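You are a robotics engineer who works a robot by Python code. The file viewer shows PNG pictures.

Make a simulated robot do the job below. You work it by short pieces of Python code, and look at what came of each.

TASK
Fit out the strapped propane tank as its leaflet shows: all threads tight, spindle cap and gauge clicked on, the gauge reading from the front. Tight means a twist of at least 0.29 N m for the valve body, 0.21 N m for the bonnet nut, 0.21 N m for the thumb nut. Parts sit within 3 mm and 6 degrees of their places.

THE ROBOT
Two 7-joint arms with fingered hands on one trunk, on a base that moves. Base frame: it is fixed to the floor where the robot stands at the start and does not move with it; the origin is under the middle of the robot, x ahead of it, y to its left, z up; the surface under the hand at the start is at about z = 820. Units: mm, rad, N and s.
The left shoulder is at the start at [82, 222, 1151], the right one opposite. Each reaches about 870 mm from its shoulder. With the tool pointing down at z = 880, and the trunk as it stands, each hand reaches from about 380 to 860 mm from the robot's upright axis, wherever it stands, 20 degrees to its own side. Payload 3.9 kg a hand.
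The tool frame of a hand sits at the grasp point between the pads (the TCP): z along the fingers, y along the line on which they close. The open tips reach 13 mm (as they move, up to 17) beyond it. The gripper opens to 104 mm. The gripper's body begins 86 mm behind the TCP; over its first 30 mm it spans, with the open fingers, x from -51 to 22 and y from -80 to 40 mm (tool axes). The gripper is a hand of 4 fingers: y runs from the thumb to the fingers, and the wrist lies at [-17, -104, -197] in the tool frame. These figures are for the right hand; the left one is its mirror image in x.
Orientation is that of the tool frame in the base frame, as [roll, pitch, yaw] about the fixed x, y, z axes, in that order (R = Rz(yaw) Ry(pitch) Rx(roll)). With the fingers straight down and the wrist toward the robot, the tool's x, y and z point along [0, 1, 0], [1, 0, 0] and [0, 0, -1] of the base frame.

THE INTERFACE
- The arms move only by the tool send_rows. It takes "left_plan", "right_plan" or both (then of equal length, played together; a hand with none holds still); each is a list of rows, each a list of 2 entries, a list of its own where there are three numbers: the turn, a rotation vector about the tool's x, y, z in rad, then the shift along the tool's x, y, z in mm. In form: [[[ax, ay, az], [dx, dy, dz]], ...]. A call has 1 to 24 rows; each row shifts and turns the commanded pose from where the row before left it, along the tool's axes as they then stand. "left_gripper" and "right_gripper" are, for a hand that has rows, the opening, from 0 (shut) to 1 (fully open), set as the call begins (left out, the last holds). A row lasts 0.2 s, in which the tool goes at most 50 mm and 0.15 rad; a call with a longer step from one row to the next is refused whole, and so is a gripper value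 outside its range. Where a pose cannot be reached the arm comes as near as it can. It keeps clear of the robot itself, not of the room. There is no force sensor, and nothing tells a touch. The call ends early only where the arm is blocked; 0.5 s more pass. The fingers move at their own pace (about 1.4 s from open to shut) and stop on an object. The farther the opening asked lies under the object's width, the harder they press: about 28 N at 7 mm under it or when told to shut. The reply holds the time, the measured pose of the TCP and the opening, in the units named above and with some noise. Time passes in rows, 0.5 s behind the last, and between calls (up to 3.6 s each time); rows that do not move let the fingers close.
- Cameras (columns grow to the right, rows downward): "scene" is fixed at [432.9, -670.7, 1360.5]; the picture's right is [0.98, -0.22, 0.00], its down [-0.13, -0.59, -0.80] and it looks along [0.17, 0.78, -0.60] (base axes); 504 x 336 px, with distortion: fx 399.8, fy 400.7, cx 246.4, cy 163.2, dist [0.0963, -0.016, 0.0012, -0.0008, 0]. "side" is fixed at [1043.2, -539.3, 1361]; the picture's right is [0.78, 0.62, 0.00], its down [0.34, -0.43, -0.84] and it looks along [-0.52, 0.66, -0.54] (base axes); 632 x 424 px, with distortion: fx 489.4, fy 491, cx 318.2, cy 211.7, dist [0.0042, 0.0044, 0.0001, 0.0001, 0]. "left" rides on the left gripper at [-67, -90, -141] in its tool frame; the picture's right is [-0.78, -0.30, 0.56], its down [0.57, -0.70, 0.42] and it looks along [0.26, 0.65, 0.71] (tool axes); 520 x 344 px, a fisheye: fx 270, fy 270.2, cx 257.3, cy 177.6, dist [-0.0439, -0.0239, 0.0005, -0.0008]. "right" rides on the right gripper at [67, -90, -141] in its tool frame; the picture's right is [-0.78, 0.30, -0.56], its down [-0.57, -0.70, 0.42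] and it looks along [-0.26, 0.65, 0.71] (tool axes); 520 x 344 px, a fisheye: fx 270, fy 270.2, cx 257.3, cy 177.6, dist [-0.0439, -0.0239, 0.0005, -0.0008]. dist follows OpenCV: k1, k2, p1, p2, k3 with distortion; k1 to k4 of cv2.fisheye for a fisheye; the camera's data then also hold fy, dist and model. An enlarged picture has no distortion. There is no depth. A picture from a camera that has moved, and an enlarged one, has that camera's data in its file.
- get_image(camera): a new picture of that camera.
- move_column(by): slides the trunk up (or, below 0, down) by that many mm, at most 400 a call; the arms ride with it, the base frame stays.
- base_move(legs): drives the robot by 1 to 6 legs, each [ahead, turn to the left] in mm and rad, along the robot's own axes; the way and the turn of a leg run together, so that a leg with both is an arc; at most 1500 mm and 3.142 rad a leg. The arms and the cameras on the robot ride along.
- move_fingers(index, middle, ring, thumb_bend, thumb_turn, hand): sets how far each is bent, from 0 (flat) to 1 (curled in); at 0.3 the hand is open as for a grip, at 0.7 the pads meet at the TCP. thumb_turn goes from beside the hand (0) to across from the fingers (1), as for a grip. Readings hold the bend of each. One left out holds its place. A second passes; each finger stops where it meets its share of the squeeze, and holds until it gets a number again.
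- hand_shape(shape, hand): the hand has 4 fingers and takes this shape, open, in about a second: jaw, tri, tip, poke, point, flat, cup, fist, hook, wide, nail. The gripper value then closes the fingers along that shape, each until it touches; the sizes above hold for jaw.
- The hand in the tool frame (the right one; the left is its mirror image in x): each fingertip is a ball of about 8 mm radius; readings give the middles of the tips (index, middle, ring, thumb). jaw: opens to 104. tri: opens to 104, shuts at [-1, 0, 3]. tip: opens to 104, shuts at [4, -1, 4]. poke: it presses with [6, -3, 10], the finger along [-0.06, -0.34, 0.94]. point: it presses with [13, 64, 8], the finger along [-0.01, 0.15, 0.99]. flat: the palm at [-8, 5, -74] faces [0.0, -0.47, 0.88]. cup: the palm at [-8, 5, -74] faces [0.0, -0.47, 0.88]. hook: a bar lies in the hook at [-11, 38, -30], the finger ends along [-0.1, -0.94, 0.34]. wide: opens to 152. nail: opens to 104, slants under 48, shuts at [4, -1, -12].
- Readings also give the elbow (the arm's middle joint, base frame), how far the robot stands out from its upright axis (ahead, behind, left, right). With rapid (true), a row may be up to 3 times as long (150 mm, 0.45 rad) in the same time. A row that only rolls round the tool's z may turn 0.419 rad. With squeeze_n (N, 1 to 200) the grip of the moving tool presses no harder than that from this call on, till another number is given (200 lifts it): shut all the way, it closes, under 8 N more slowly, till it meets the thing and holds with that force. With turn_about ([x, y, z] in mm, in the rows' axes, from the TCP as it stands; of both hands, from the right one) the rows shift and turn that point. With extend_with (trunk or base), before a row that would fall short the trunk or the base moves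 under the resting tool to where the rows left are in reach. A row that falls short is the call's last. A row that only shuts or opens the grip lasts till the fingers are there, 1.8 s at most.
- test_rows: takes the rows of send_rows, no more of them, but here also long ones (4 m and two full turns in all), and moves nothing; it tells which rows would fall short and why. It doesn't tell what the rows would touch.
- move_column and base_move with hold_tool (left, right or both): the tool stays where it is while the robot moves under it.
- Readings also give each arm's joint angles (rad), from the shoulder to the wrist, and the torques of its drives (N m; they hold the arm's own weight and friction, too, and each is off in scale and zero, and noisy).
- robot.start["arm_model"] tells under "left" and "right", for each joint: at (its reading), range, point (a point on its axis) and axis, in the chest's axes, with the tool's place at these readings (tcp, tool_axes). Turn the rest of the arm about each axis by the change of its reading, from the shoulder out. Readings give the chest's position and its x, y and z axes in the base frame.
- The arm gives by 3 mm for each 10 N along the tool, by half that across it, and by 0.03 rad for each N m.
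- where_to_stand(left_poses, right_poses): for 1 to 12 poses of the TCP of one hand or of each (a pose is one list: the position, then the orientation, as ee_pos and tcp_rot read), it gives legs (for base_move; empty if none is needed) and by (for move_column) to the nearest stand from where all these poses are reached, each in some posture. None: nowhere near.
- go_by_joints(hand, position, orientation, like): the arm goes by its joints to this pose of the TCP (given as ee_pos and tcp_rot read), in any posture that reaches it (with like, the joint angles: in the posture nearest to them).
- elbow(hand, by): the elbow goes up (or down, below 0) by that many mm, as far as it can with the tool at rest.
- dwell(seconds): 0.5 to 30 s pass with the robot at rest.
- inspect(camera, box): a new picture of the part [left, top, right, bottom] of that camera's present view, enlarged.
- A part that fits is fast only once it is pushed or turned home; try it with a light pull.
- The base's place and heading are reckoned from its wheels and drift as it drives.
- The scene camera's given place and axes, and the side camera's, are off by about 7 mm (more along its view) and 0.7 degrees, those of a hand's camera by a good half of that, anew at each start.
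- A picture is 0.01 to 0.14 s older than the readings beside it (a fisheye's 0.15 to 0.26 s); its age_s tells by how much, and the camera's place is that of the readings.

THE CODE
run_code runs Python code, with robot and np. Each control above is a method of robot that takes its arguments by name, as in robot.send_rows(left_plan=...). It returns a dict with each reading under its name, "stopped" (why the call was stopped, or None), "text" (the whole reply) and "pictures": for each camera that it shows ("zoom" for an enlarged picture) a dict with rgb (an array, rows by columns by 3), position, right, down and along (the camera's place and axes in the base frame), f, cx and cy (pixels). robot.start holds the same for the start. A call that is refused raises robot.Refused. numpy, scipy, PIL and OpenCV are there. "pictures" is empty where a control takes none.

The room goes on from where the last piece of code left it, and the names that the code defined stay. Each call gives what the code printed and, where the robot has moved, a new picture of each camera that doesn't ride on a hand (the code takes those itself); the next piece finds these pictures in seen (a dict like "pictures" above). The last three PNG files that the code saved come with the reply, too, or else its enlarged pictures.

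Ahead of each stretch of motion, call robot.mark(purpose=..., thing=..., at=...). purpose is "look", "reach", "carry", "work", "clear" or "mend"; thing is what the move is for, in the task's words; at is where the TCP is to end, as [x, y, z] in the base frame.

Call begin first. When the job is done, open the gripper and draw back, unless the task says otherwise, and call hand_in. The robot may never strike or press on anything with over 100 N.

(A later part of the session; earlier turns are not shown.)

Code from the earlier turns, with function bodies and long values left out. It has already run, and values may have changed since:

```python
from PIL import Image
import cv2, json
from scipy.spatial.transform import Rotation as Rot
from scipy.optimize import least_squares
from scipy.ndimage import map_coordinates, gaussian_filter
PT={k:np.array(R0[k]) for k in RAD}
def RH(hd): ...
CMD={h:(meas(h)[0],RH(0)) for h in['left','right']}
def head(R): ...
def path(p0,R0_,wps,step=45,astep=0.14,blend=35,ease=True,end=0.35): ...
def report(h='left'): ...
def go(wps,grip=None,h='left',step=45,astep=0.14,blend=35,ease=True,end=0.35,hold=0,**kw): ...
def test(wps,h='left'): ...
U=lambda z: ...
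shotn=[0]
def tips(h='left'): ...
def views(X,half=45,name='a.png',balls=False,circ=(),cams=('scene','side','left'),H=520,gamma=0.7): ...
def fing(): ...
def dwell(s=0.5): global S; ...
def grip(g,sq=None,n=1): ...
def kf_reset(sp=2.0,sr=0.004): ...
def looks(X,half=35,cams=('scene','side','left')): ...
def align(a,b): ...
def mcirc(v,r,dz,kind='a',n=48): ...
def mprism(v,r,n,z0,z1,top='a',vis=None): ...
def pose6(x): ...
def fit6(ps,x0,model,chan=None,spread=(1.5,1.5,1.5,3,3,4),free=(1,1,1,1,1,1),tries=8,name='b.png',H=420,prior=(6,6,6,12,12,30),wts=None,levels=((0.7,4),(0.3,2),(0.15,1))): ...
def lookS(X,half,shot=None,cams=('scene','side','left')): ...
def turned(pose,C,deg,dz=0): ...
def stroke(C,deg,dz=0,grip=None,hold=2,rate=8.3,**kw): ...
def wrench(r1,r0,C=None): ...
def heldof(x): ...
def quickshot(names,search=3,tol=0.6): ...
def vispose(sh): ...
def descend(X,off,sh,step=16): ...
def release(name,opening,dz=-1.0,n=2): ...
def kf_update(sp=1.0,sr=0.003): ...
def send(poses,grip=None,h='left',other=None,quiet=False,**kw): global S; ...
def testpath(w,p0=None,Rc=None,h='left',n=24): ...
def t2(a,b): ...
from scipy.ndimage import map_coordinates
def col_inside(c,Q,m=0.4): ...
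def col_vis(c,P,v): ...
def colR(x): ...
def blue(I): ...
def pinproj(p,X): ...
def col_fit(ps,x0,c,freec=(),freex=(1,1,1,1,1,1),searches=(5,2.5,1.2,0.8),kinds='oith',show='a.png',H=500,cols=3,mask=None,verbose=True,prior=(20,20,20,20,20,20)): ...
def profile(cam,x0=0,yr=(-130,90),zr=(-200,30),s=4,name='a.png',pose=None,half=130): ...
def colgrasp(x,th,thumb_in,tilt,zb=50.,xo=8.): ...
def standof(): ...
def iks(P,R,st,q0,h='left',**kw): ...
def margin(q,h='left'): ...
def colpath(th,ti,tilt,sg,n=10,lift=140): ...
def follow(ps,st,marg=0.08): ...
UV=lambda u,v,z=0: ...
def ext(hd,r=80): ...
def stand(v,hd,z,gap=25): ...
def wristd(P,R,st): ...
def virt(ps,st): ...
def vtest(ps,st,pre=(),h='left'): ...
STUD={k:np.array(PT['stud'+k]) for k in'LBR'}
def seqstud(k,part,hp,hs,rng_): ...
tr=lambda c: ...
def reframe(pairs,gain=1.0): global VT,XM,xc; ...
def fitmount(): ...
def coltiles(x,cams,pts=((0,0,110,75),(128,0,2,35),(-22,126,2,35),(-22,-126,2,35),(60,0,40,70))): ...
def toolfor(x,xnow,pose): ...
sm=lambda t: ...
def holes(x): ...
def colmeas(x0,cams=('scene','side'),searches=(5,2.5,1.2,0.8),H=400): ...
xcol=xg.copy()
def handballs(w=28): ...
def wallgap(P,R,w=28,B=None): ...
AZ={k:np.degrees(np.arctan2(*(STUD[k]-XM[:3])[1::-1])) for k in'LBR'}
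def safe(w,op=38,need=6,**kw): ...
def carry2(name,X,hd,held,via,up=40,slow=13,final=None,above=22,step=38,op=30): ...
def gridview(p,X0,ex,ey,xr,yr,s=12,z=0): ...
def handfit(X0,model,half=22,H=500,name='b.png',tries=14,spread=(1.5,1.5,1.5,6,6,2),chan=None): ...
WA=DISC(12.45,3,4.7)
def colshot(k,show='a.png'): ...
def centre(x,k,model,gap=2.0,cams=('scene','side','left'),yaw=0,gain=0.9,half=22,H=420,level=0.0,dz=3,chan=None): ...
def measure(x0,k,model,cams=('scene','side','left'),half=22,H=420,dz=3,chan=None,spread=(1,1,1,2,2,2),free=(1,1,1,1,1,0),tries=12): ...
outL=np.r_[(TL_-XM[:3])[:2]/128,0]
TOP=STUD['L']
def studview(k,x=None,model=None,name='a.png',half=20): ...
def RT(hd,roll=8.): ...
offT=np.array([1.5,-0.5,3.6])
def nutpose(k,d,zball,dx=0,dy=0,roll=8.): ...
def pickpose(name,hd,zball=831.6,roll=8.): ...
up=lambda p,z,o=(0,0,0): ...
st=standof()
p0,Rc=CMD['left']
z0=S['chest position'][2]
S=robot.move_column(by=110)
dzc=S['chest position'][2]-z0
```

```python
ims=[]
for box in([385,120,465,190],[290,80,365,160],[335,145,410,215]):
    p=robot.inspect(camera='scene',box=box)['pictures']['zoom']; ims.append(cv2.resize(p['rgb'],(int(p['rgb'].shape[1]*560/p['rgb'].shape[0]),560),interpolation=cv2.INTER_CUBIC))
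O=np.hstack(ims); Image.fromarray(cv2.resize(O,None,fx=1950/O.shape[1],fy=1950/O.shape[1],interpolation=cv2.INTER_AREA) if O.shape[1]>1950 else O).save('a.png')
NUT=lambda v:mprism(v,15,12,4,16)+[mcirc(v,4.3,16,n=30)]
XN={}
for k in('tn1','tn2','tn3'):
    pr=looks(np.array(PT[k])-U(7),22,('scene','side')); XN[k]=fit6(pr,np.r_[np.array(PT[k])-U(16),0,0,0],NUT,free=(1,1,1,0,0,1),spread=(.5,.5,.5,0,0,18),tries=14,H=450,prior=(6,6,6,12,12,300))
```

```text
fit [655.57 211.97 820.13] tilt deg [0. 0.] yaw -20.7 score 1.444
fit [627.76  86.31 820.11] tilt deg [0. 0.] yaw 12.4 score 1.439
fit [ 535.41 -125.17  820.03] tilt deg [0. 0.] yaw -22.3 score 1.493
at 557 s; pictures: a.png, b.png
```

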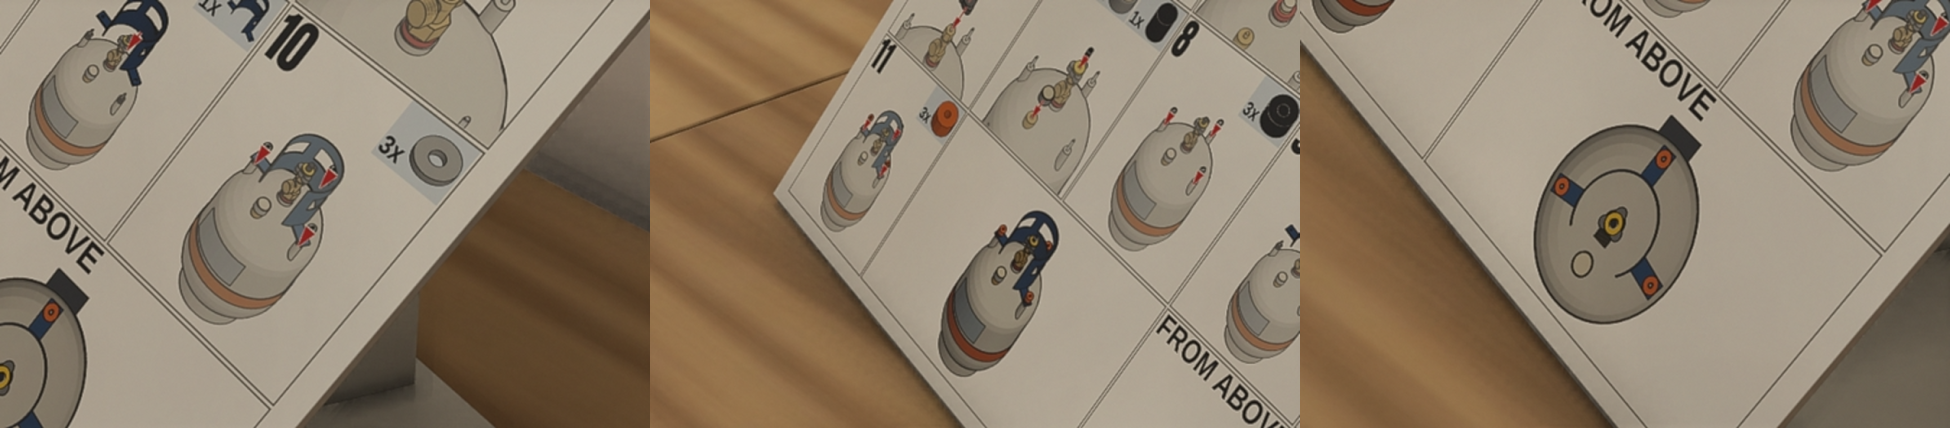

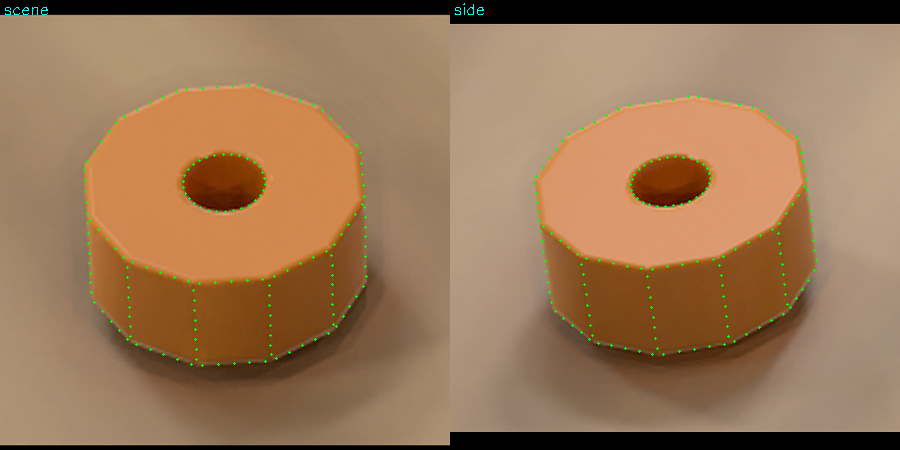

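```python
pk=pickpose('tn1',38); p0,Rc=CMD['left']
w=[((470,552,935),RH(27),50),((600,490,930),RT(30,4),70),(pk[0]+U(75)+[0,25,0],pk[1],40),(pk[0]+U(32),pk[1])]; safe(w,op=75); print(testpath(w+[pk]))
robot.mark(purpose='reach',thing='thumb nut',at=list(pk[0]))
S=robot.hand_shape(shape='tri',hand='left')
go(w,grip=0.44,hold=2); kf_update(); fing(); print(S['left_joint angles'])
sh=quickshot(['tn1']); print(vispose(sh)[0])
views(np.array(PT['tn1']),45,balls=True,H=450);
```

```text
wall gap 12.8 [  0. -50. -16.] [538. 519. 932.] every row is in reach
every row is in reach
t=561.4 left at [655.7 212.6 866.5] hd 38.0 | meas-cmd [-0.84  1.13 -0.87] rot(mrad) [6.98 3.45 0.19] | w 46.4 stop None
bend [0.52, 0.52, 0.95, 0.53, 1.0] tips [[-10.0, 30.8, 4.5], [10.8, 31.6, 4.4], [30.1, -7.1, -53.7], [0.4, -31.6, 2.7]] w 46.4 tq [15.01, 5.73, 7.57, 0.15, -1.05, -0.47, 0.02]
[1.049, 0.859, -2.023, 1.564, 0.314, -0.956, 2.592]
shot 86 {'tn1': [0.6, 1.5]}
  used ['tn1'] [ 0.95  0.64 -0.16 -0.72  0.85 -0.15] [0.02]
[655.47 212.31 866.51]
at 561 s; pictures: scene, side, a.png
```

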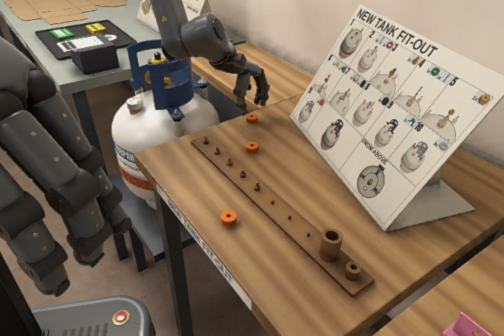

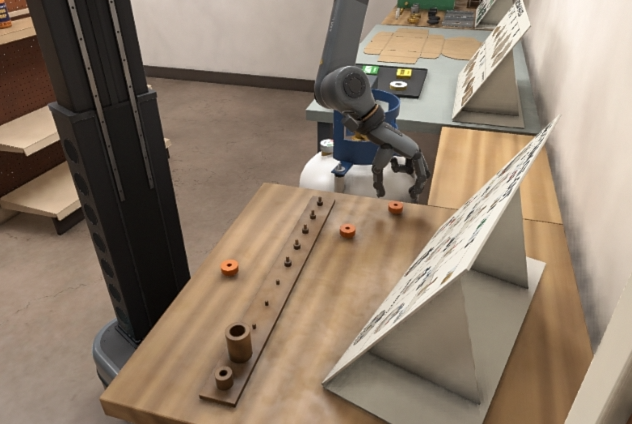

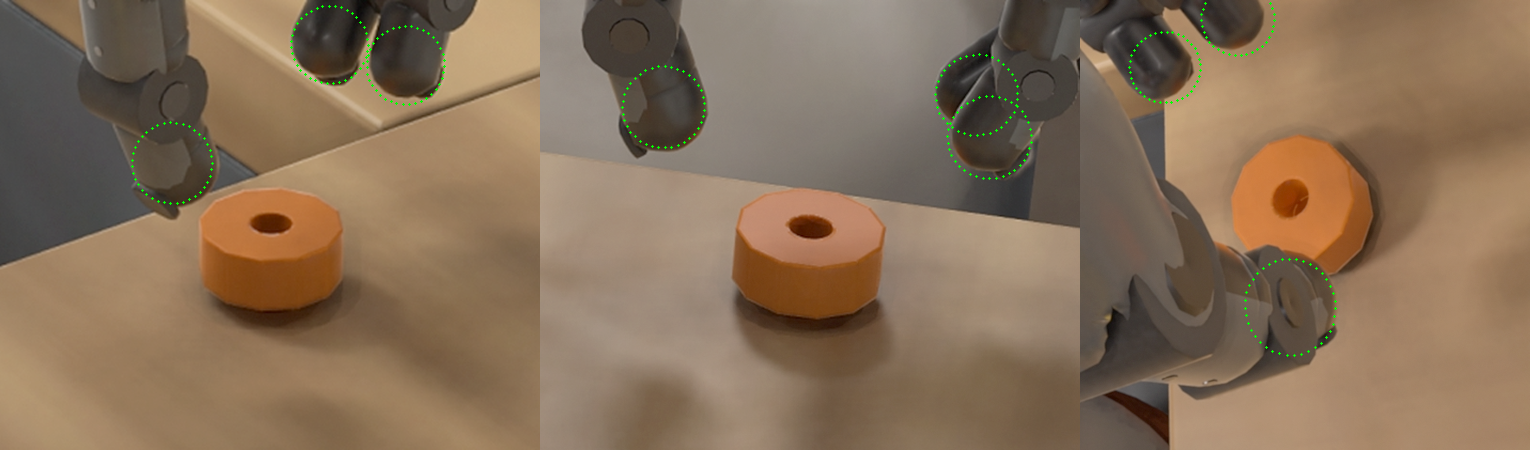

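```python
N1=np.array(PT['tn1']); descend(np.r_[N1[:2],831.0],offT,sh); grip(0,12)
pr=looks(N1-U(7),26); x=fit6(pr,XN['tn1'],NUT,spread=(1,1,.5,2,2,8),tries=14,H=420,prior=(6,6,6,12,12,100)); hT=heldof(x); print(hT)
print('ball distances',[round(float(np.linalg.norm((t-x[:3])[:2])),1) for t in tips()[[0,1,3]]],[round(float(t[2]-x[2]),1) for t in tips()[[0,1,3]]])
```

```text
vis [655.47 212.32 866.51] d [  1.08  -0.86 -31.74]
t=564.4 left at [657.2 212.  836.1] hd 38.0 | meas-cmd [0.02 0.72 1.51] rot(mrad) [4.18 2.11 0.07] | w 22.1 stop None
bend [0.63, 0.62, 0.99, 0.61, 1.0] tips [[-8.2, 16.9, 4.2], [11.6, 17.8, 3.1], [30.3, -7.4, -59.6], [0.5, -20.5, 2.8]] w 22.1 tq [15.37, 4.95, 6.72, -0.42, -0.94, -0.47, 0.01]
fit [654.94 214.36 819.07] tilt deg [-1.51  1.52] yaw -18.9 score 1.131
(array([ 4.44,  1.21, 16.11]), array([-0.13,  0.04, -0.99]))
ball distances [21.0, 19.8, 20.4] [14.0, 12.5, 14.2]
at 564 s; pictures: scene, side, b.png
```

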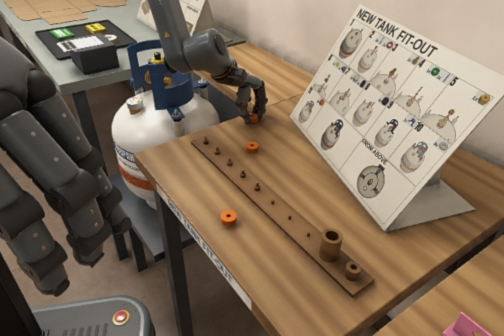

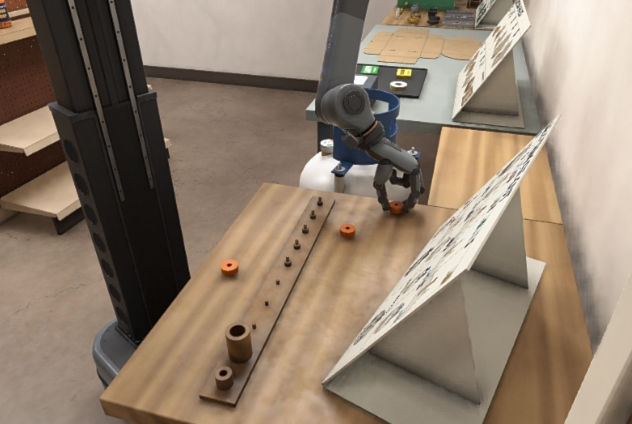

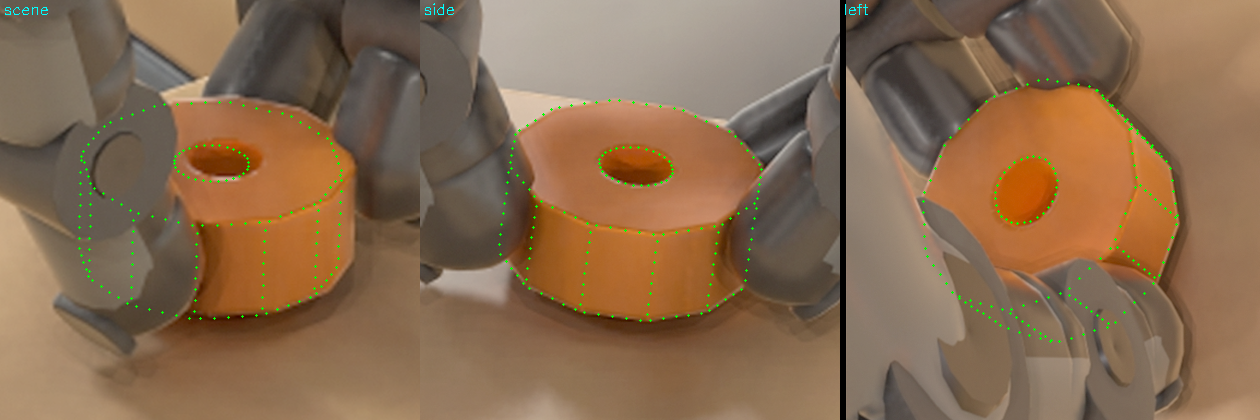

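```python
pr=looks(N1-U(7),26,('scene','side')); x=fit6(pr,x,NUT,spread=(1,1,.5,2,2,4),tries=8,name=None,prior=(6,6,6,12,12,100)); hT=heldof(x); print(hT)
yaw_in=np.degrees(x[5]/100)-head(CMD['left'][1])
hT0=(hT[0],np.array([-0.135,0.01,-0.99])/np.linalg.norm([-0.135,0.01,-0.99]))
def nutplace(held,X,hd):
    R=RH(hd)@align(held[1],np.array([0,0,-1.])); return np.array(X,float)-R@held[0],R
k='L'; TOP=STUD[k]; out=outL; hd=AZ[k]-90+36
PL,RL=nutplace(hT0,TOP+U(6),hd); print(RL@hT0[1],head(RL)); p0,Rc=CMD['left']
w=[(p0+U(50),Rc,30),((635,440,930),RT(46),80),((540,560,935),RT(58),70),(PL+U(55)+outL*28,RL,30),(PL+U(20),RL,14),(PL,RL)]; safe(w,op=30); print(wallgap(PL-U(20),RL,w=30),testpath(w+[(PL-U(20),RL)]))
robot.mark(purpose='carry',thing='thumb nut',at=list(PL-U(16)))
ps_=[(p0+U(z),Rc) for z in(2,7)]+path(p0+U(7),Rc,w,step=42); print(len(ps_))
send(ps_+[ps_[-1]]*2); kf_update(); fing(); print(S['left_joint angles']); assert S['left_gripper_width']>15
def nutmeasure(x0,k,cams,spread=(1,1,1,2,2,4),H=480,tries=12,free=(1,1,1,1,1,1)):
    sh=colshot(k,show=None) if 'left' in cams else None
    pr=lookS(x0[:3]+U(10),25,sh,cams); x=fit6(pr,x0,NUT,free=free,spread=spread,tries=tries,H=H,prior=(6,6,6,12,12,100)); print('off',x[:3]-STUD[k],'z %.2f'%x[2]); return x
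x=nutmeasure(np.r_[TOP+U(6),0,0,np.radians(yaw_in+hd)*100],k,('left',),spread=(2,2,2,3,3,5),tries=20); print(heldof(x))
```

```text
fit [656.43 212.39 820.62] tilt deg [-1.26  0.35] yaw -19.0 score 0.944
(array([ 1.78,  1.17, 14.9 ]), array([-0.12,  0.02, -0.99]))
[-0. -0.  1.] 68.83781659479168
wall gap 15.4 [  0. -38. -39.] [372. 503. 866.] every row is in reach
(np.float64(15.425399263372327), array([  0., -38., -39.])) every row is in reach
19
t=569.1 left at [371.9 502.5 865.7] hd 69.0 | meas-cmd [-0.55 -0.13 -0.39] rot(mrad) [-5.22 -3.86  3.64] | w 21.0 stop None
bend [0.63, 0.63, 1.0, 0.61, 1.0] tips [[-8.2, 16.9, 4.2], [11.1, 17.9, 3.3], [29.3, -3.5, -64.1], [0.5, -20.5, 2.8]] w 21.0 tq [2.68, 12.85, 4.48, 1.29, -0.72, -0.59, 0.08]
[-0.152, 1.541, -1.244, 1.873, -0.222, -0.908, 2.962]
collar [440.75 397.2  824.14] tilt deg [ 0.03 -0.27] yaw 22.76 [(18, 0.08), (49, 0.11), (51, 0.07), (151, 0.12)]
  shot corr [ 2.09 -3.26 -0.81 -5.25 -2.91  0.93] stud moves [ 2.55 -0.49  1.21]
fit [377.37 499.   848.99] tilt deg [-1.49  0.45] yaw 11.8 score 0.166
off [ 4.21 -4.77  3.89] z 848.99
(array([-6.1 , -0.51, 17.42]), array([-0.14,  0.03, -0.99]))
at 569 s; pictures: scene, side, b.png
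```

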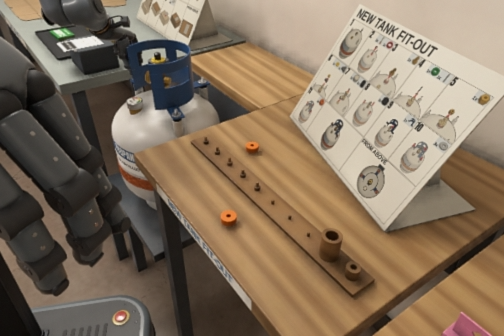

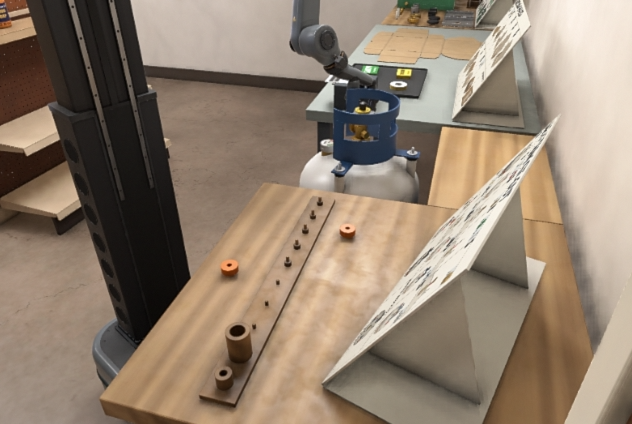

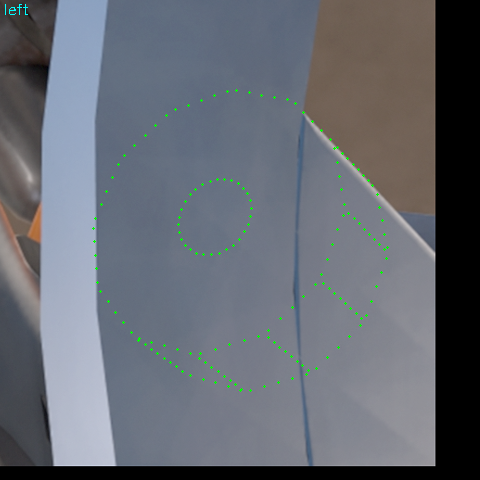

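```python
pv_,Rv=vispose(shotn[0]); Xn=pv_+Rv@hT0[0]; print('nut by grip',Xn-TOP)
p0,Rc=CMD['left']; d=np.r_[(TOP-Xn)[:2]*0.8,0]
P1=turned((p0+d,Rc),p0+d+Rc@hT0[0],-27); t=test([P1,(P1[0]-U(20),P1[1])]); assert 'every row' in t,t
go([P1],astep=0.14,hold=2); print(S['left_joint angles'])
x=nutmeasure(np.r_[TOP+U(6),0,0,np.radians(yaw_in+hd-27)*100],k,('left',),spread=(2,2,2,3,3,5),tries=20); print(heldof(x)); studview('L',half=28)
```

```text
nut by grip [-0.23 -0.77  6.51]
t=570.8 left at [370.5 504.9 865.5] hd 42.0 | meas-cmd [-1.43  1.37 -0.26] rot(mrad) [6.84 2.78 1.5 ] | w 21.0 stop None
[-0.333, 1.576, -1.079, 1.721, -0.747, -0.613, 3.002]
collar [443.75 398.12 825.39] tilt deg [ 0.16 -0.19] yaw 22.98 [(25, 0.22), (64, 0.1), (66, 0.07), (112, 0.09)]
  shot corr [ 0.47 -0.42 -0.19 -3.95  3.19  1.14] stud moves [-0.09 -1.11 -0.37]
fit [368.37 502.64 852.67] tilt deg [-2.17  1.61] yaw -8.8 score 0.418
off [-4.78 -1.13  7.57] z 852.67
(array([ 1.99, -2.51, 13.52]), array([-0.12,  0.06, -0.99]))
collar [443.8  398.12 825.38] tilt deg [ 0.14 -0.2 ] yaw 22.98 [(25, 0.19), (65, 0.12), (66, 0.08), (112, 0.09)]
  shot corr [ 0.52 -0.39 -0.27 -3.8   2.78  1.38] stud moves [-0.14 -1.12 -0.3 ]
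at 571 s; pictures: scene, side, b.png, a.png
```

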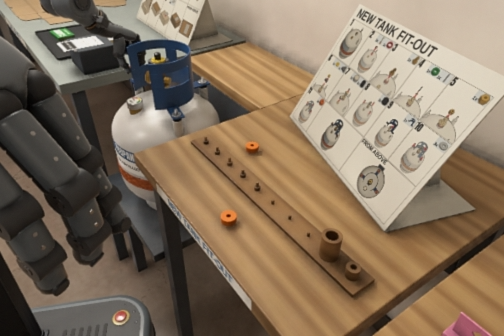

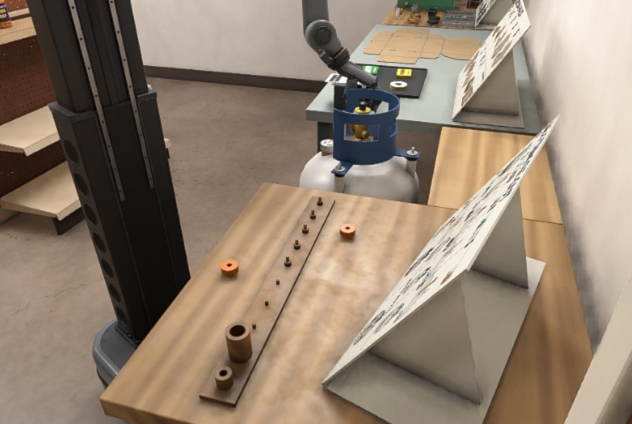

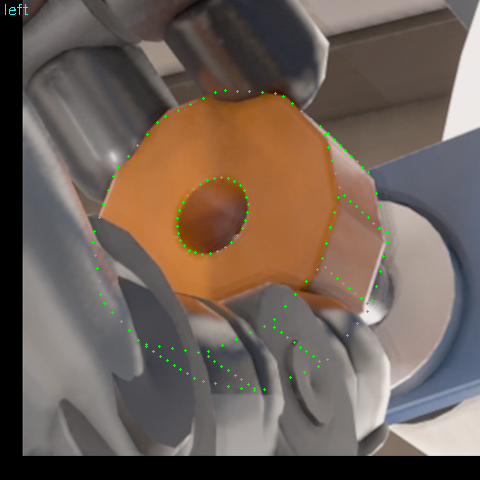

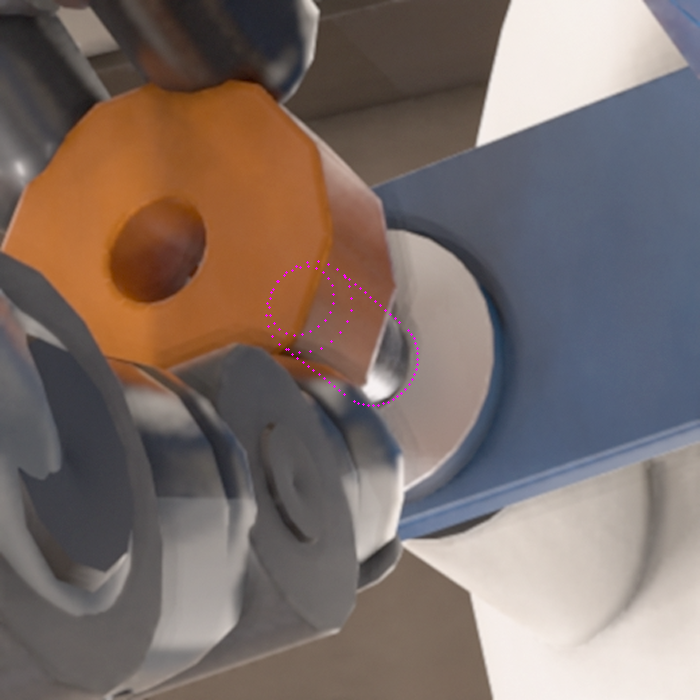

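```python
def orange(I): I=I.astype(float); return (I[...,0]-I[...,2])/(I.sum(-1)+20)
NP=dict(r=15.0,rh=4.3,z0=4.0,H=16.0)
def nut_edges(c,v):
    C=[np.array([c['r']*np.cos(np.pi*i/6),c['r']*np.sin(np.pi*i/6),0]) for i in range(12)]; f=[((C[i]+C[(i+1)%12])@(v-C[i]))>0 for i in range(12)]; E=[]
    def seg(A,B,kind,n=6):
        for t in np.linspace(0.12,0.88,n): E.append((A+t*(B-A),(B-A)/np.linalg.norm(B-A),kind))
    for i in range(12):
        j=(i+1)%12; seg(C[i]+U(c['H']),C[j]+U(c['H']),1 if f[i] else 0)
        if f[i]: seg(C[i]+U(c['z0']),C[j]+U(c['z0']),0)
        if f[i]!=f[i-1]: seg(C[i]+U(c['z0']),C[i]+U(c['H']),0,8)
    for a in np.linspace(0,2*np.pi,28,endpoint=False): E.append((np.array([c['rh']*np.cos(a),c['rh']*np.sin(a),c['H']]),np.array([-np.sin(a),np.cos(a),0]),2))
    return np.array([e[0] for e in E]),np.array([e[1] for e in E]),np.array([e[2] for e in E])
def nut_icp(ps,x0,c=NP,freec=(),freex=(1,1,1,1,1,1),searches=(1.6,0.9,0.5,0.4),name='b.png',H=500,prior=(4,4,4,8,8,30),verbose=True):
    ps=list(ps.values()) if isinstance(ps,dict) else ps; x=np.array(x0,float); x0=x.copy(); c=dict(c); fx=np.array(freex,bool)
    pre=[(gaussian_filter(np.sqrt(p['rgb'].astype(float)+10),(1,1,0)),gaussian_filter(orange(p['rgb']),1)) for p in ps]
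    for sr in searches:
        obs=[]; R=pose6(x); vs=[R.T@(p['position']-x[:3]) for p in ps]
        for p,(G,O),v in zip(ps,pre,vs):
            P,T,K=nut_edges(c,v); W=P@R.T+x[:3]; u,z=pinproj(p,W); t=pinproj(p,W+0.1*T@R.T)[0]-u; t/=np.linalg.norm(t,axis=1,keepdims=True); n=np.c_[-t[:,1],t[:,0]]; sc=p['f']/z
            cen=pinproj(p,(x[:3]+R@[0,0,10])[None])[0]; top=pinproj(p,(x[:3]+R@[0,0,16])[None])[0]; n*=np.sign((n*(u-np.where((K==0)[:,None],cen,top))).sum(1))[:,None]*np.where(K==2,-1,1)[:,None]
            s=np.linspace(-sr,sr,33); e=np.maximum(0.3,1.3/sc)[:,None]
            def samp(M,off):
                q=u[:,None]+(s[None]+off)[...,None]*sc[:,None,None]*n[:,None]; return map_coordinates(M,[q[...,1],q[...,0]],order=1,mode='nearest')
            oi,oo=samp(O,-2.5*e),samp(O,2.5*e); g=np.sqrt(sum((samp(G[...,j],e)-samp(G[...,j],-e))**2 for j in range(3)))
            sco=g*(oi>0.2)*np.exp(-0.3*(s/sr)**2); j=sco.argmax(1); good=(sco.max(1)>0.45)&(j>0)&(j<32)
            obs.append((np.where(good)[0],(u+s[j][:,None]*sc[:,None]*n)[good],n[good],sc[good]))
        def res(y,parts=False):
            xx=x.copy(); xx[fx]=y[:fx.sum()]; cc=dict(c); cc.update(zip(freec,y[fx.sum():])); Rr=pose6(xx)
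            r=[((pinproj(p,nut_edges(cc,v)[0][o[0]]@Rr.T+xx[:3])[0]-o[1])*o[2]).sum(1)/o[3] for p,o,v in zip(ps,obs,vs)]
            return r if parts else np.concatenate(r+[0.15*(xx-x0)/prior])
        f=least_squares(res,np.r_[x[fx],[c[k] for k in freec]],loss='cauchy',f_scale=max(0.08,sr/6)); rr=res(f.x,True); x[fx]=f.x[:fx.sum()]; c.update(zip(freec,f.x[fx.sum():]))
    if name:
        ims=[]; R=pose6(x)
        for p,o,v in zip(ps,obs,vs):
            u=pinproj(p,nut_edges(c,v)[0]@R.T+x[:3])[0]; cen=(u.max(0)+u.min(0))/2; s=H/(1.5*(u.max(0)-u.min(0)).max()); A=np.array([[s,0,H/2-cen[0]*s],[0,s,H/2-cen[1]*s]])
            I=cv2.warpAffine((255*(p['rgb']/255.)**0.7).astype(np.uint8),A,(H,H),flags=cv2.INTER_CUBIC)
            for i,w in enumerate(u@A[:,:2].T+A[:,2]): cv2.circle(I,(int(round(w[0])),int(round(w[1]))),1,(0,255,0) if i in o[0] else (0,0,255),-1)
            ims.append(I)
        Image.fromarray(np.hstack(ims)).save(name)
    if verbose: print('nut',x[:3],'tilt deg',np.degrees(x[3:5]/100),'yaw %.1f'%np.degrees(x[5]/100),[(len(r),round(float(np.median(np.abs(r))),2)) for r in rr if len(r)])
    return (x,c) if freec else x
for k_ in('tn2','tn3'):
    _,c_=nut_icp(looks(np.array(PT[k_])-U(7),20,('scene','side')),XN[k_],freec=('r','rh','z0'),freex=(1,1,1,0,0,1),name='c.png',H=400); print(c_)
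NP.update(r=float(c_['r']),rh=float(c_['rh']))
sh=colshot('L',show=None); pr=lookS(x[:3]+U(10),26,sh,('left',)); x=nut_icp(pr,x,H=640); print(x[:3]-TOP,heldof(x))
print(test([nutpose('L',9,852),nutpose('L',9,846),nutpose('L',36,846),nutpose('L',8,846),nutpose('L',-24,846),nutpose('L',8,844,22,18),nutpose('L',8,844,-10,-18),nutpose('L',38,843),nutpose('L',-24,843)]))
```

```text
nut [627.71  86.38 820.16] tilt deg [0. 0.] yaw 12.4 [(152, 0.07), (152, 0.03)]
{'r': np.float64(14.89400311368846), 'rh': np.float64(4.373938290189178), 'z0': np.float64(3.681989549724354), 'H': 16.0}
nut [ 535.37 -125.2   820.1 ] tilt deg [0. 0.] yaw -21.6 [(152, 0.03), (146, 0.03)]
{'r': np.float64(14.914771351851652), 'rh': np.float64(4.384842391129169), 'z0': np.float64(3.669155257721574), 'H': 16.0}
collar [443.76 398.12 825.39] tilt deg [ 0.15 -0.19] yaw 22.97 [(25, 0.18), (63, 0.11), (65, 0.07), (112, 0.09)]
  shot corr [ 0.5  -0.4  -0.21 -3.86  3.01  1.19] stud moves [-0.11 -1.11 -0.35]
nut [368.63 503.97 851.42] tilt deg [-0.14  1.57] yaw -14.1 [(83, 0.08)]
[-4.53  0.2   6.32] (array([ 2.96, -1.44, 14.66]), array([-0.15,  0.03, -0.99]))
every row is in reach
left fingertips at the last pose, as now bent (base frame): [[391.0, 497.0, 845.0], [389.0, 516.0, 843.0], [363.0, 540.0, 907.0], [354.0, 499.0, 845.0]]
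at 571 s; pictures: scene, side, c.png, b.png
```

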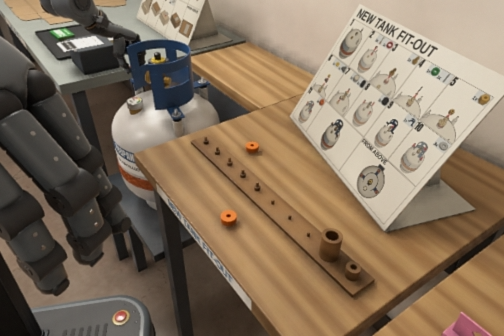

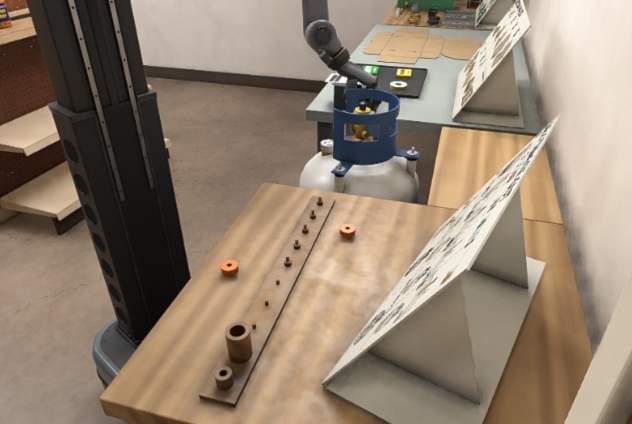

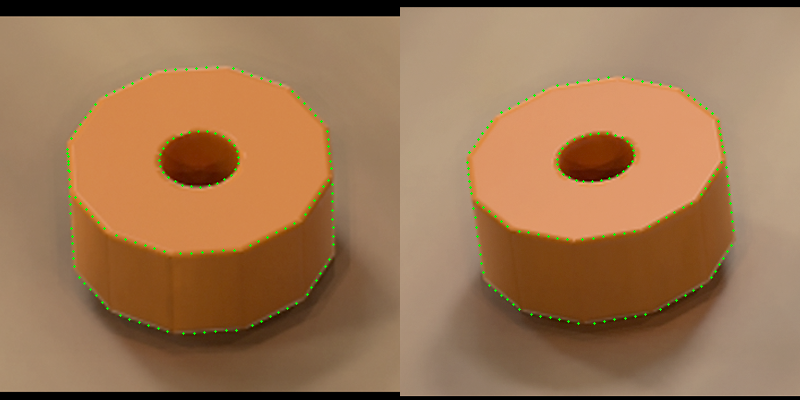

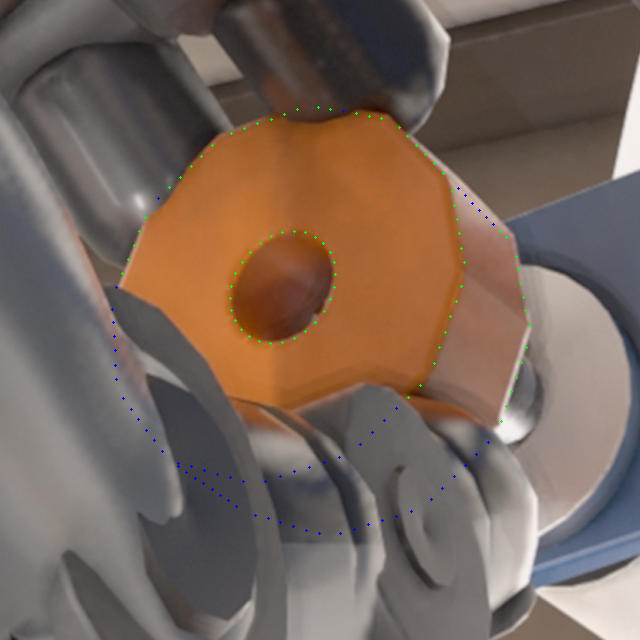

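```python
NP.update(z0=3.8)
def nutmeasure(x0,k,cams,H=520,searches=(2.5,1.4,0.8,0.5,0.4),freex=(1,1,1,1,1,1),name='b.png'):
    sh=colshot(k,show=None) if 'left' in cams else None
    pr=lookS(x0[:3]+U(10),26,sh,cams); x=nut_icp(pr,x0,H=H,searches=searches,freex=freex,name=name); print('off',x[:3]-STUD[k],'z %.2f'%x[2]); return x
def nutcentre(x,k,cams,gap=2.2,gain=0.9,level=0.8,yaw=0,H=520):
    TOP=STUD[k]; p0,Rc=CMD['left']; G=Rot.from_rotvec([0,0,np.radians(yaw)]).as_matrix()@Rot.from_rotvec(-level*np.r_[x[3:5],0]/100).as_matrix()
    Xn=x[:3]+(TOP+U(gap)-x[:3])*[gain,gain,0.9]; go([(Xn+G@(p0-x[:3]),G@Rc)],step=5,astep=0.04,hold=2)
    x0=x.copy(); x0[:3]=Xn; x0[3:5]*=1-level; x0[5]+=np.radians(yaw)*100
    return nutmeasure(x0,k,cams,H=H)
x=nutcentre(x,'L',('left',)); print(heldof(x),S['left_joint angles']); studview('L',half=28)
```

```text
t=571.9 left at [374.5 503.  861.8] hd 41.9 | meas-cmd [-1.19 -0.32 -0.32] rot(mrad) [-0.59  3.81  0.22] | w 21.0 stop None
collar [443.61 397.63 824.99] tilt deg [ 0.23 -0.18] yaw 22.91 [(22, 0.27), (60, 0.08), (63, 0.08), (111, 0.09)]
  shot corr [-0.12 -0.72 -0.09 -4.73  3.59 -0.29] stud moves [-0.07 -0.68 -0.11]
nut [373.76 503.62 847.85] tilt deg [-0.23 -2.06] yaw -14.6 [(84, 0.06)]
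off [ 0.6  -0.14  2.75] z 847.85
(array([ 2.9 , -0.33, 14.76]), array([-0.12,  0.  , -0.99])) [-0.37, 1.536, -1.021, 1.688, -0.778, -0.602, 3.005]
collar [443.63 397.63 824.99] tilt deg [ 0.22 -0.18] yaw 22.92 [(22, 0.28), (60, 0.08), (63, 0.08), (112, 0.09)]
  shot corr [-0.12 -0.71 -0.11 -4.65  3.52 -0.16] stud moves [-0.08 -0.67 -0.1 ]
at 572 s; pictures: scene, side, b.png, a.png
```

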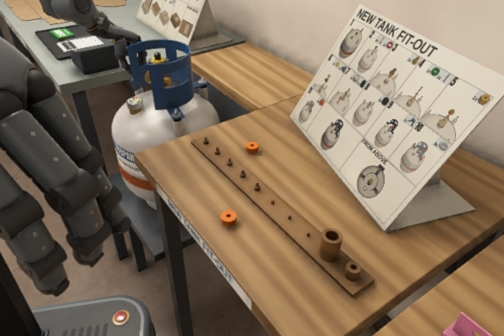

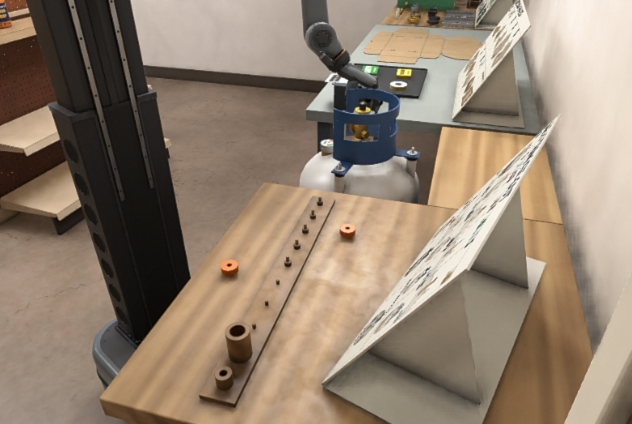

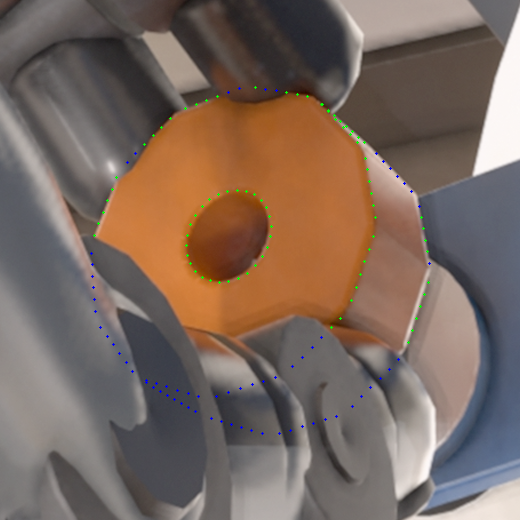

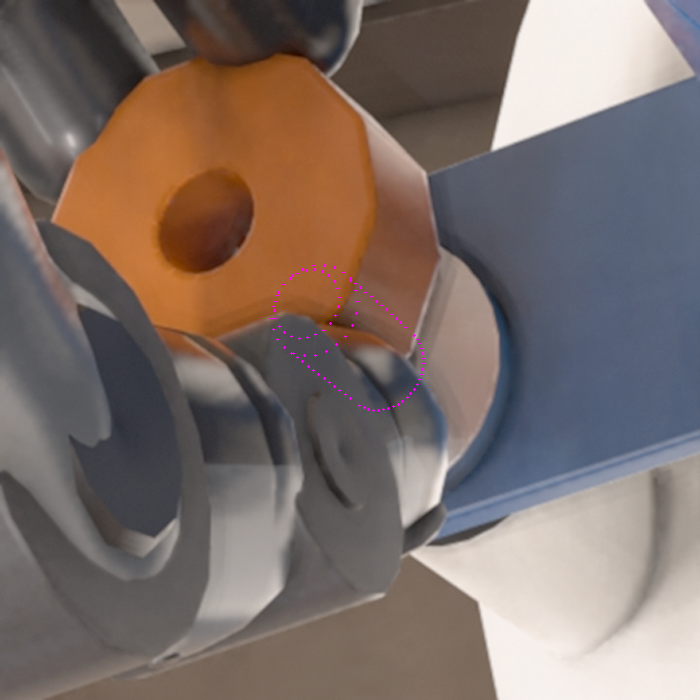

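```python
p0,Rc=CMD['left']; d=np.array([-0.2,0.1,0]); r_air=S
send([(p0+d-U(z),Rc) for z in (1.3,3,5,7.5,9,9)]); fing()
x=nutmeasure(np.r_[TOP-U(5.5),0,0,x[5]],'L',('left',),searches=(3.5,2,1,0.6,0.4)); print(heldof(x)); wrench(S,r_air);
```

```text
t=573.6 left at [373.5 503.3 853.8] hd 41.9 | meas-cmd [-1.99 -0.12  0.68] rot(mrad) [0.07 3.07 0.37] | w 19.7 stop None
bend [0.63, 0.62, 1.0, 0.61, 1.0] tips [[-8.2, 16.9, 4.2], [11.4, 18.0, 4.4], [29.3, -3.5, -64.1], [0.0, -21.4, 2.6]] w 19.7 tq [1.88, 12.55, 5.36, 0.12, -0.26, -0.8, 0.06]
collar [443.38 397.57 825.85] tilt deg [ 0.22 -0.12] yaw 22.88 [(21, 0.16), (57, 0.08), (69, 0.05), (108, 0.09)]
  shot corr [ 0.37 -0.22  0.58 -4.11  3.26 -1.28] stud moves [ 0.07 -0.66 -1.03]
nut [373.25 503.28 839.05] tilt deg [-0.44 -1.64] yaw -14.7 [(87, 0.06)]
off [ 0.1  -0.49 -6.06] z 839.05
(array([ 2.77, -0.85, 15.36]), array([-0.12,  0.01, -0.99]))
hand pushes: F [ 0.89 -0.44  0.75] M [ 0.03 -0.03  0.11] +- [0.21 0.22 0.17] resid [-0.84 -0.61  0.61 -0.   -0.   -0.01 -0.  ]
at 574 s; pictures: scene, side, b.png
```

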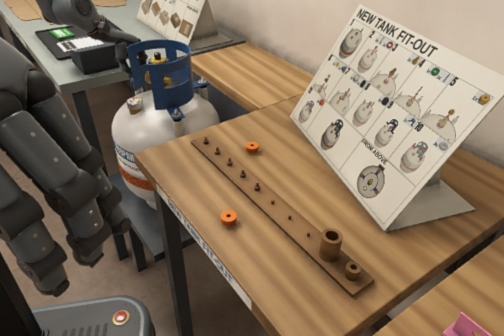

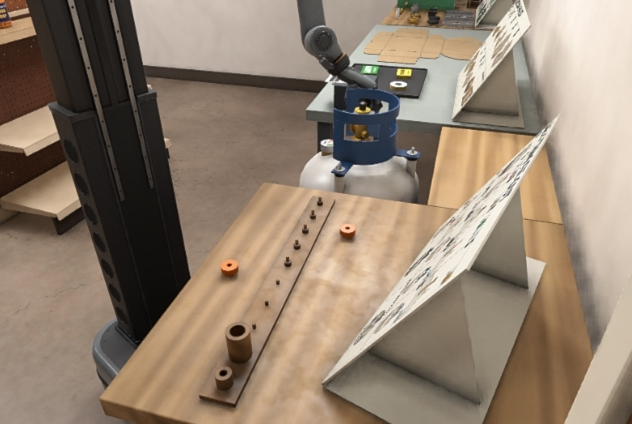

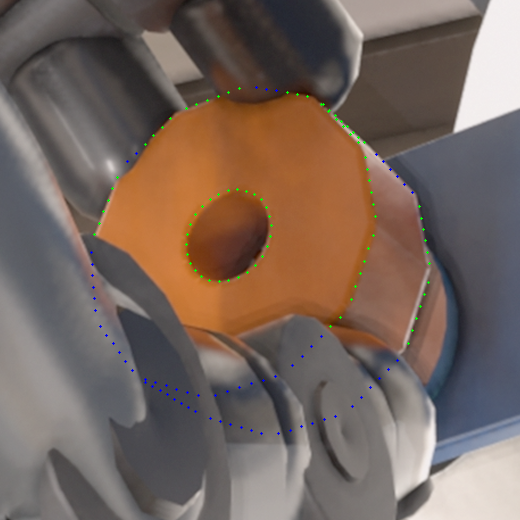

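```python
p0,Rc=CMD['left']
send([(p0-U(z),Rc) for z in (2,4,5.5,5.5)]); fing()
x=nutmeasure(np.r_[x[:3]-U(3.5),x[3:]],'L',('left',),searches=(2.5,1.5,1,0.6,0.4)); print(heldof(x)); wrench(S,r_air);
```

```text
t=574.5 left at [373.2 503.3 852.1] hd 41.9 | meas-cmd [-2.29 -0.12  4.48] rot(mrad) [ 1.47  3.   -0.48] | w 21.6 stop None
bend [0.64, 0.63, 1.0, 0.61, 1.0] tips [[-8.2, 16.9, 4.2], [10.9, 17.4, 3.1], [29.3, -3.5, -64.1], [0.0, -21.4, 2.6]] w 21.6 tq [-0.13, 10.25, 4.56, -1.2, 0.0, -0.36, -0.04]
collar [442.62 398.25 824.97] tilt deg [ 0.29 -0.12] yaw 22.67 [(21, 0.17), (57, 0.08), (68, 0.07), (106, 0.1)]
  shot corr [ 0.97 -1.23 -0.27 -6.11  2.34 -4.32] stud moves [ 0.46 -1.57 -0.26]
nut [372.6  502.99 837.63] tilt deg [0.72 1.1 ] yaw -13.5 [(86, 0.05)]
off [-0.55 -0.78 -7.47] z 837.63
(array([ 2.25, -2.07, 13.8 ]), array([-0.17,  0.03, -0.99]))
hand pushes: F [ 2.    1.03 -8.34] M [ 0.04 -0.09  0.13] +- [0.21 0.22 0.17] resid [-1.82 -1.57  1.39 -0.17 -0.05 -0.   -0.  ]
at 575 s; pictures: scene, side, b.png
```

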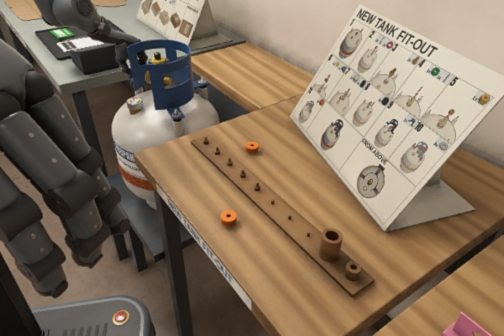

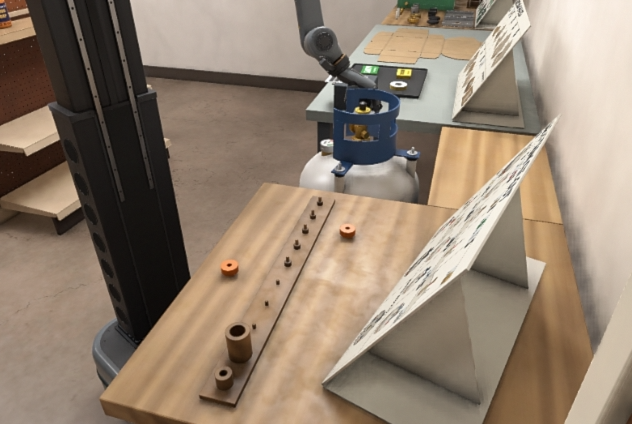

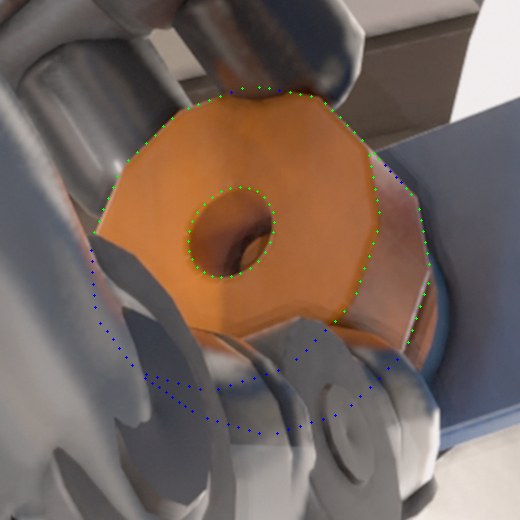

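```python
heldN=np.array([2.6,-1.2,14.5]); p0,Rc=CMD['left']; C=p0+Rc@heldN
robot.mark(purpose='work',thing='thumb nut',at=list(p0))
Pe=turned((p0,Rc),C,-31,1.2); print(wallgap(*Pe,w=40))
stroke(C,-31,dz=1.2); fing(); print(S['left_joint angles'])
x=nutmeasure(np.r_[x[:3],0,0,x[5]-np.radians(31)*100],'L',('left',),searches=(2,1.2,0.8,0.5,0.4)); print(heldof(x)); wrench(S,r_air);
```

```text
(np.float64(10.94846338958287), array([-10.,  36.,  -5.]))
t=576.6 left at [374.8 496.2 850.5] hd 10.8 | meas-cmd [-0.69 -6.74  1.68] rot(mrad) [-3.09  0.7  -1.43] | w 18.3 stop None
bend [0.68, 0.62, 1.0, 0.62, 1.0] tips [[-8.1, 12.5, 3.3], [11.1, 18.6, 4.6], [29.3, -3.5, -64.1], [-0.9, -18.4, 3.0]] w 18.3 tq [-2.97, 11.75, 11.69, -0.15, 0.16, -2.26, -0.41]
[-0.749, 0.667, 0.154, 1.414, -1.29, 0.396, 2.112]
collar [441.7  395.65 825.07] tilt deg [-0.19  0.05] yaw 22.97 [(11, 0.15), (32, 0.08), (57, 0.08), (82, 0.08)]
  shot corr [-1.04 -1.06  1.28  0.52 -1.87  1.88] stud moves [1.88 1.23 0.32]
nut [370.93 502.78 839.76] tilt deg [0.87 0.82] yaw -48.6 [(66, 0.06)]
off [-2.22 -0.99 -5.34] z 839.76
(array([ 8.48, -1.23,  8.91]), array([-0.17,  0.04, -0.98]))
hand pushes: F [-10.06   6.04  16.27] M [ 0.54 -0.33  0.15] +- [0.21 0.23 0.15] resid [-1.3  -5.1   1.11  0.97 -0.06 -0.1  -0.02]
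at 577 s; pictures: scene, side, b.png
```

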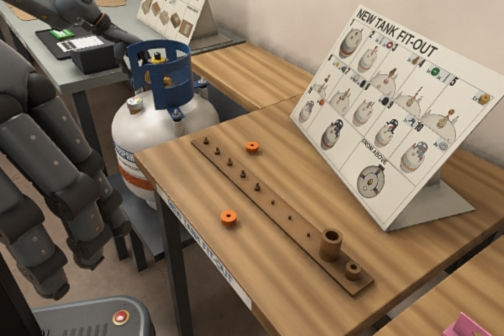

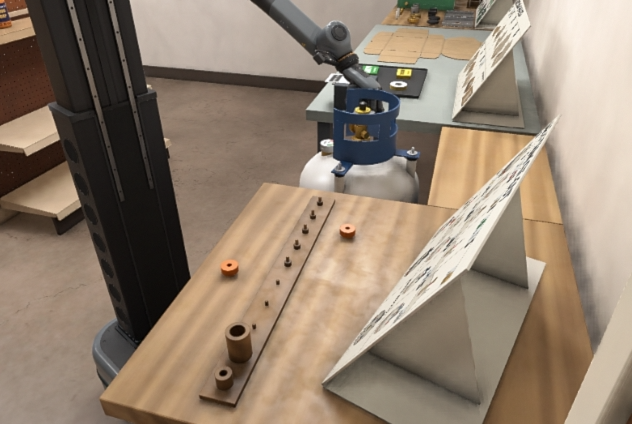

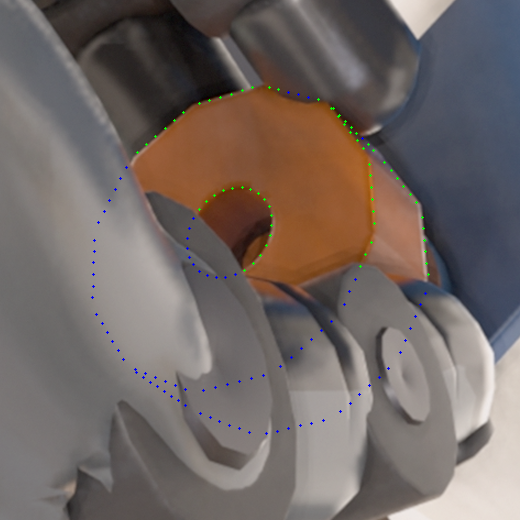

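```python
dwell(0.5); report(); fing(); print(S['left_joint angles'],S['left_elbow'])
xk=colmeas(xcol.copy(),H=330); print('collar moved',xk-xcol)
x=nutmeasure(x,'L',('left',),searches=(2,1.2,0.8,0.5,0.4)); print(heldof(x))
```

```text
t=577.1 left at [375.  495.9 850.5] hd 10.8 | meas-cmd [-0.49 -7.04  1.68] rot(mrad) [-3.09  0.7  -1.43] | w 17.9 stop None
t=577.1 left at [375.  495.9 850.5] hd 10.8 | meas-cmd [-0.49 -7.04  1.68] rot(mrad) [-3.09  0.7  -1.43] | w 17.9 stop None
bend [0.68, 0.62, 1.0, 0.63, 1.0] tips [[-8.1, 12.5, 3.3], [11.1, 18.6, 4.6], [29.3, -3.5, -64.1], [-0.1, -19.6, 3.2]] w 17.9 tq [-3.92, 12.05, 11.97, -0.34, 0.24, -2.42, -0.41]
[-0.749, 0.668, 0.15, 1.414, -1.292, 0.394, 2.117] [4.2, 402.9, 1229.8]
collar [443.53 396.81 825.22] tilt deg [-0.05  0.02] yaw 22.93 [(239, 0.14), (50, 0.13), (32, 0.11), (23, 0.1), (260, 0.13), (42, 0.19), (46, 0.09), (43, 0.1)]
{'B': [0.9, 0.9, -20.0], 'L': [0.8, 0.5, -20.0], 'R': [1.3, 0.8, -19.8]}
collar moved [ 0.01 -0.08  0.06 -0.    0.   -0.01]
collar [441.87 395.93 825.02] tilt deg [-0.19  0.04] yaw 22.85 [(11, 0.2), (32, 0.08), (58, 0.08), (83, 0.07)]
  shot corr [-0.52 -1.12  0.93 -0.44 -2.83  0.3 ] stud moves [1.48 0.81 0.36]
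nut [370.6  502.61 840.11] tilt deg [1.11 1.06] yaw -50.6 [(65, 0.04)]
off [-2.56 -1.16 -5.  ] z 840.11
(array([ 8.63, -1.78,  8.62]), array([-0.18,  0.04, -0.98]))
at 577 s; pictures: scene, side, a.png, b.png
```

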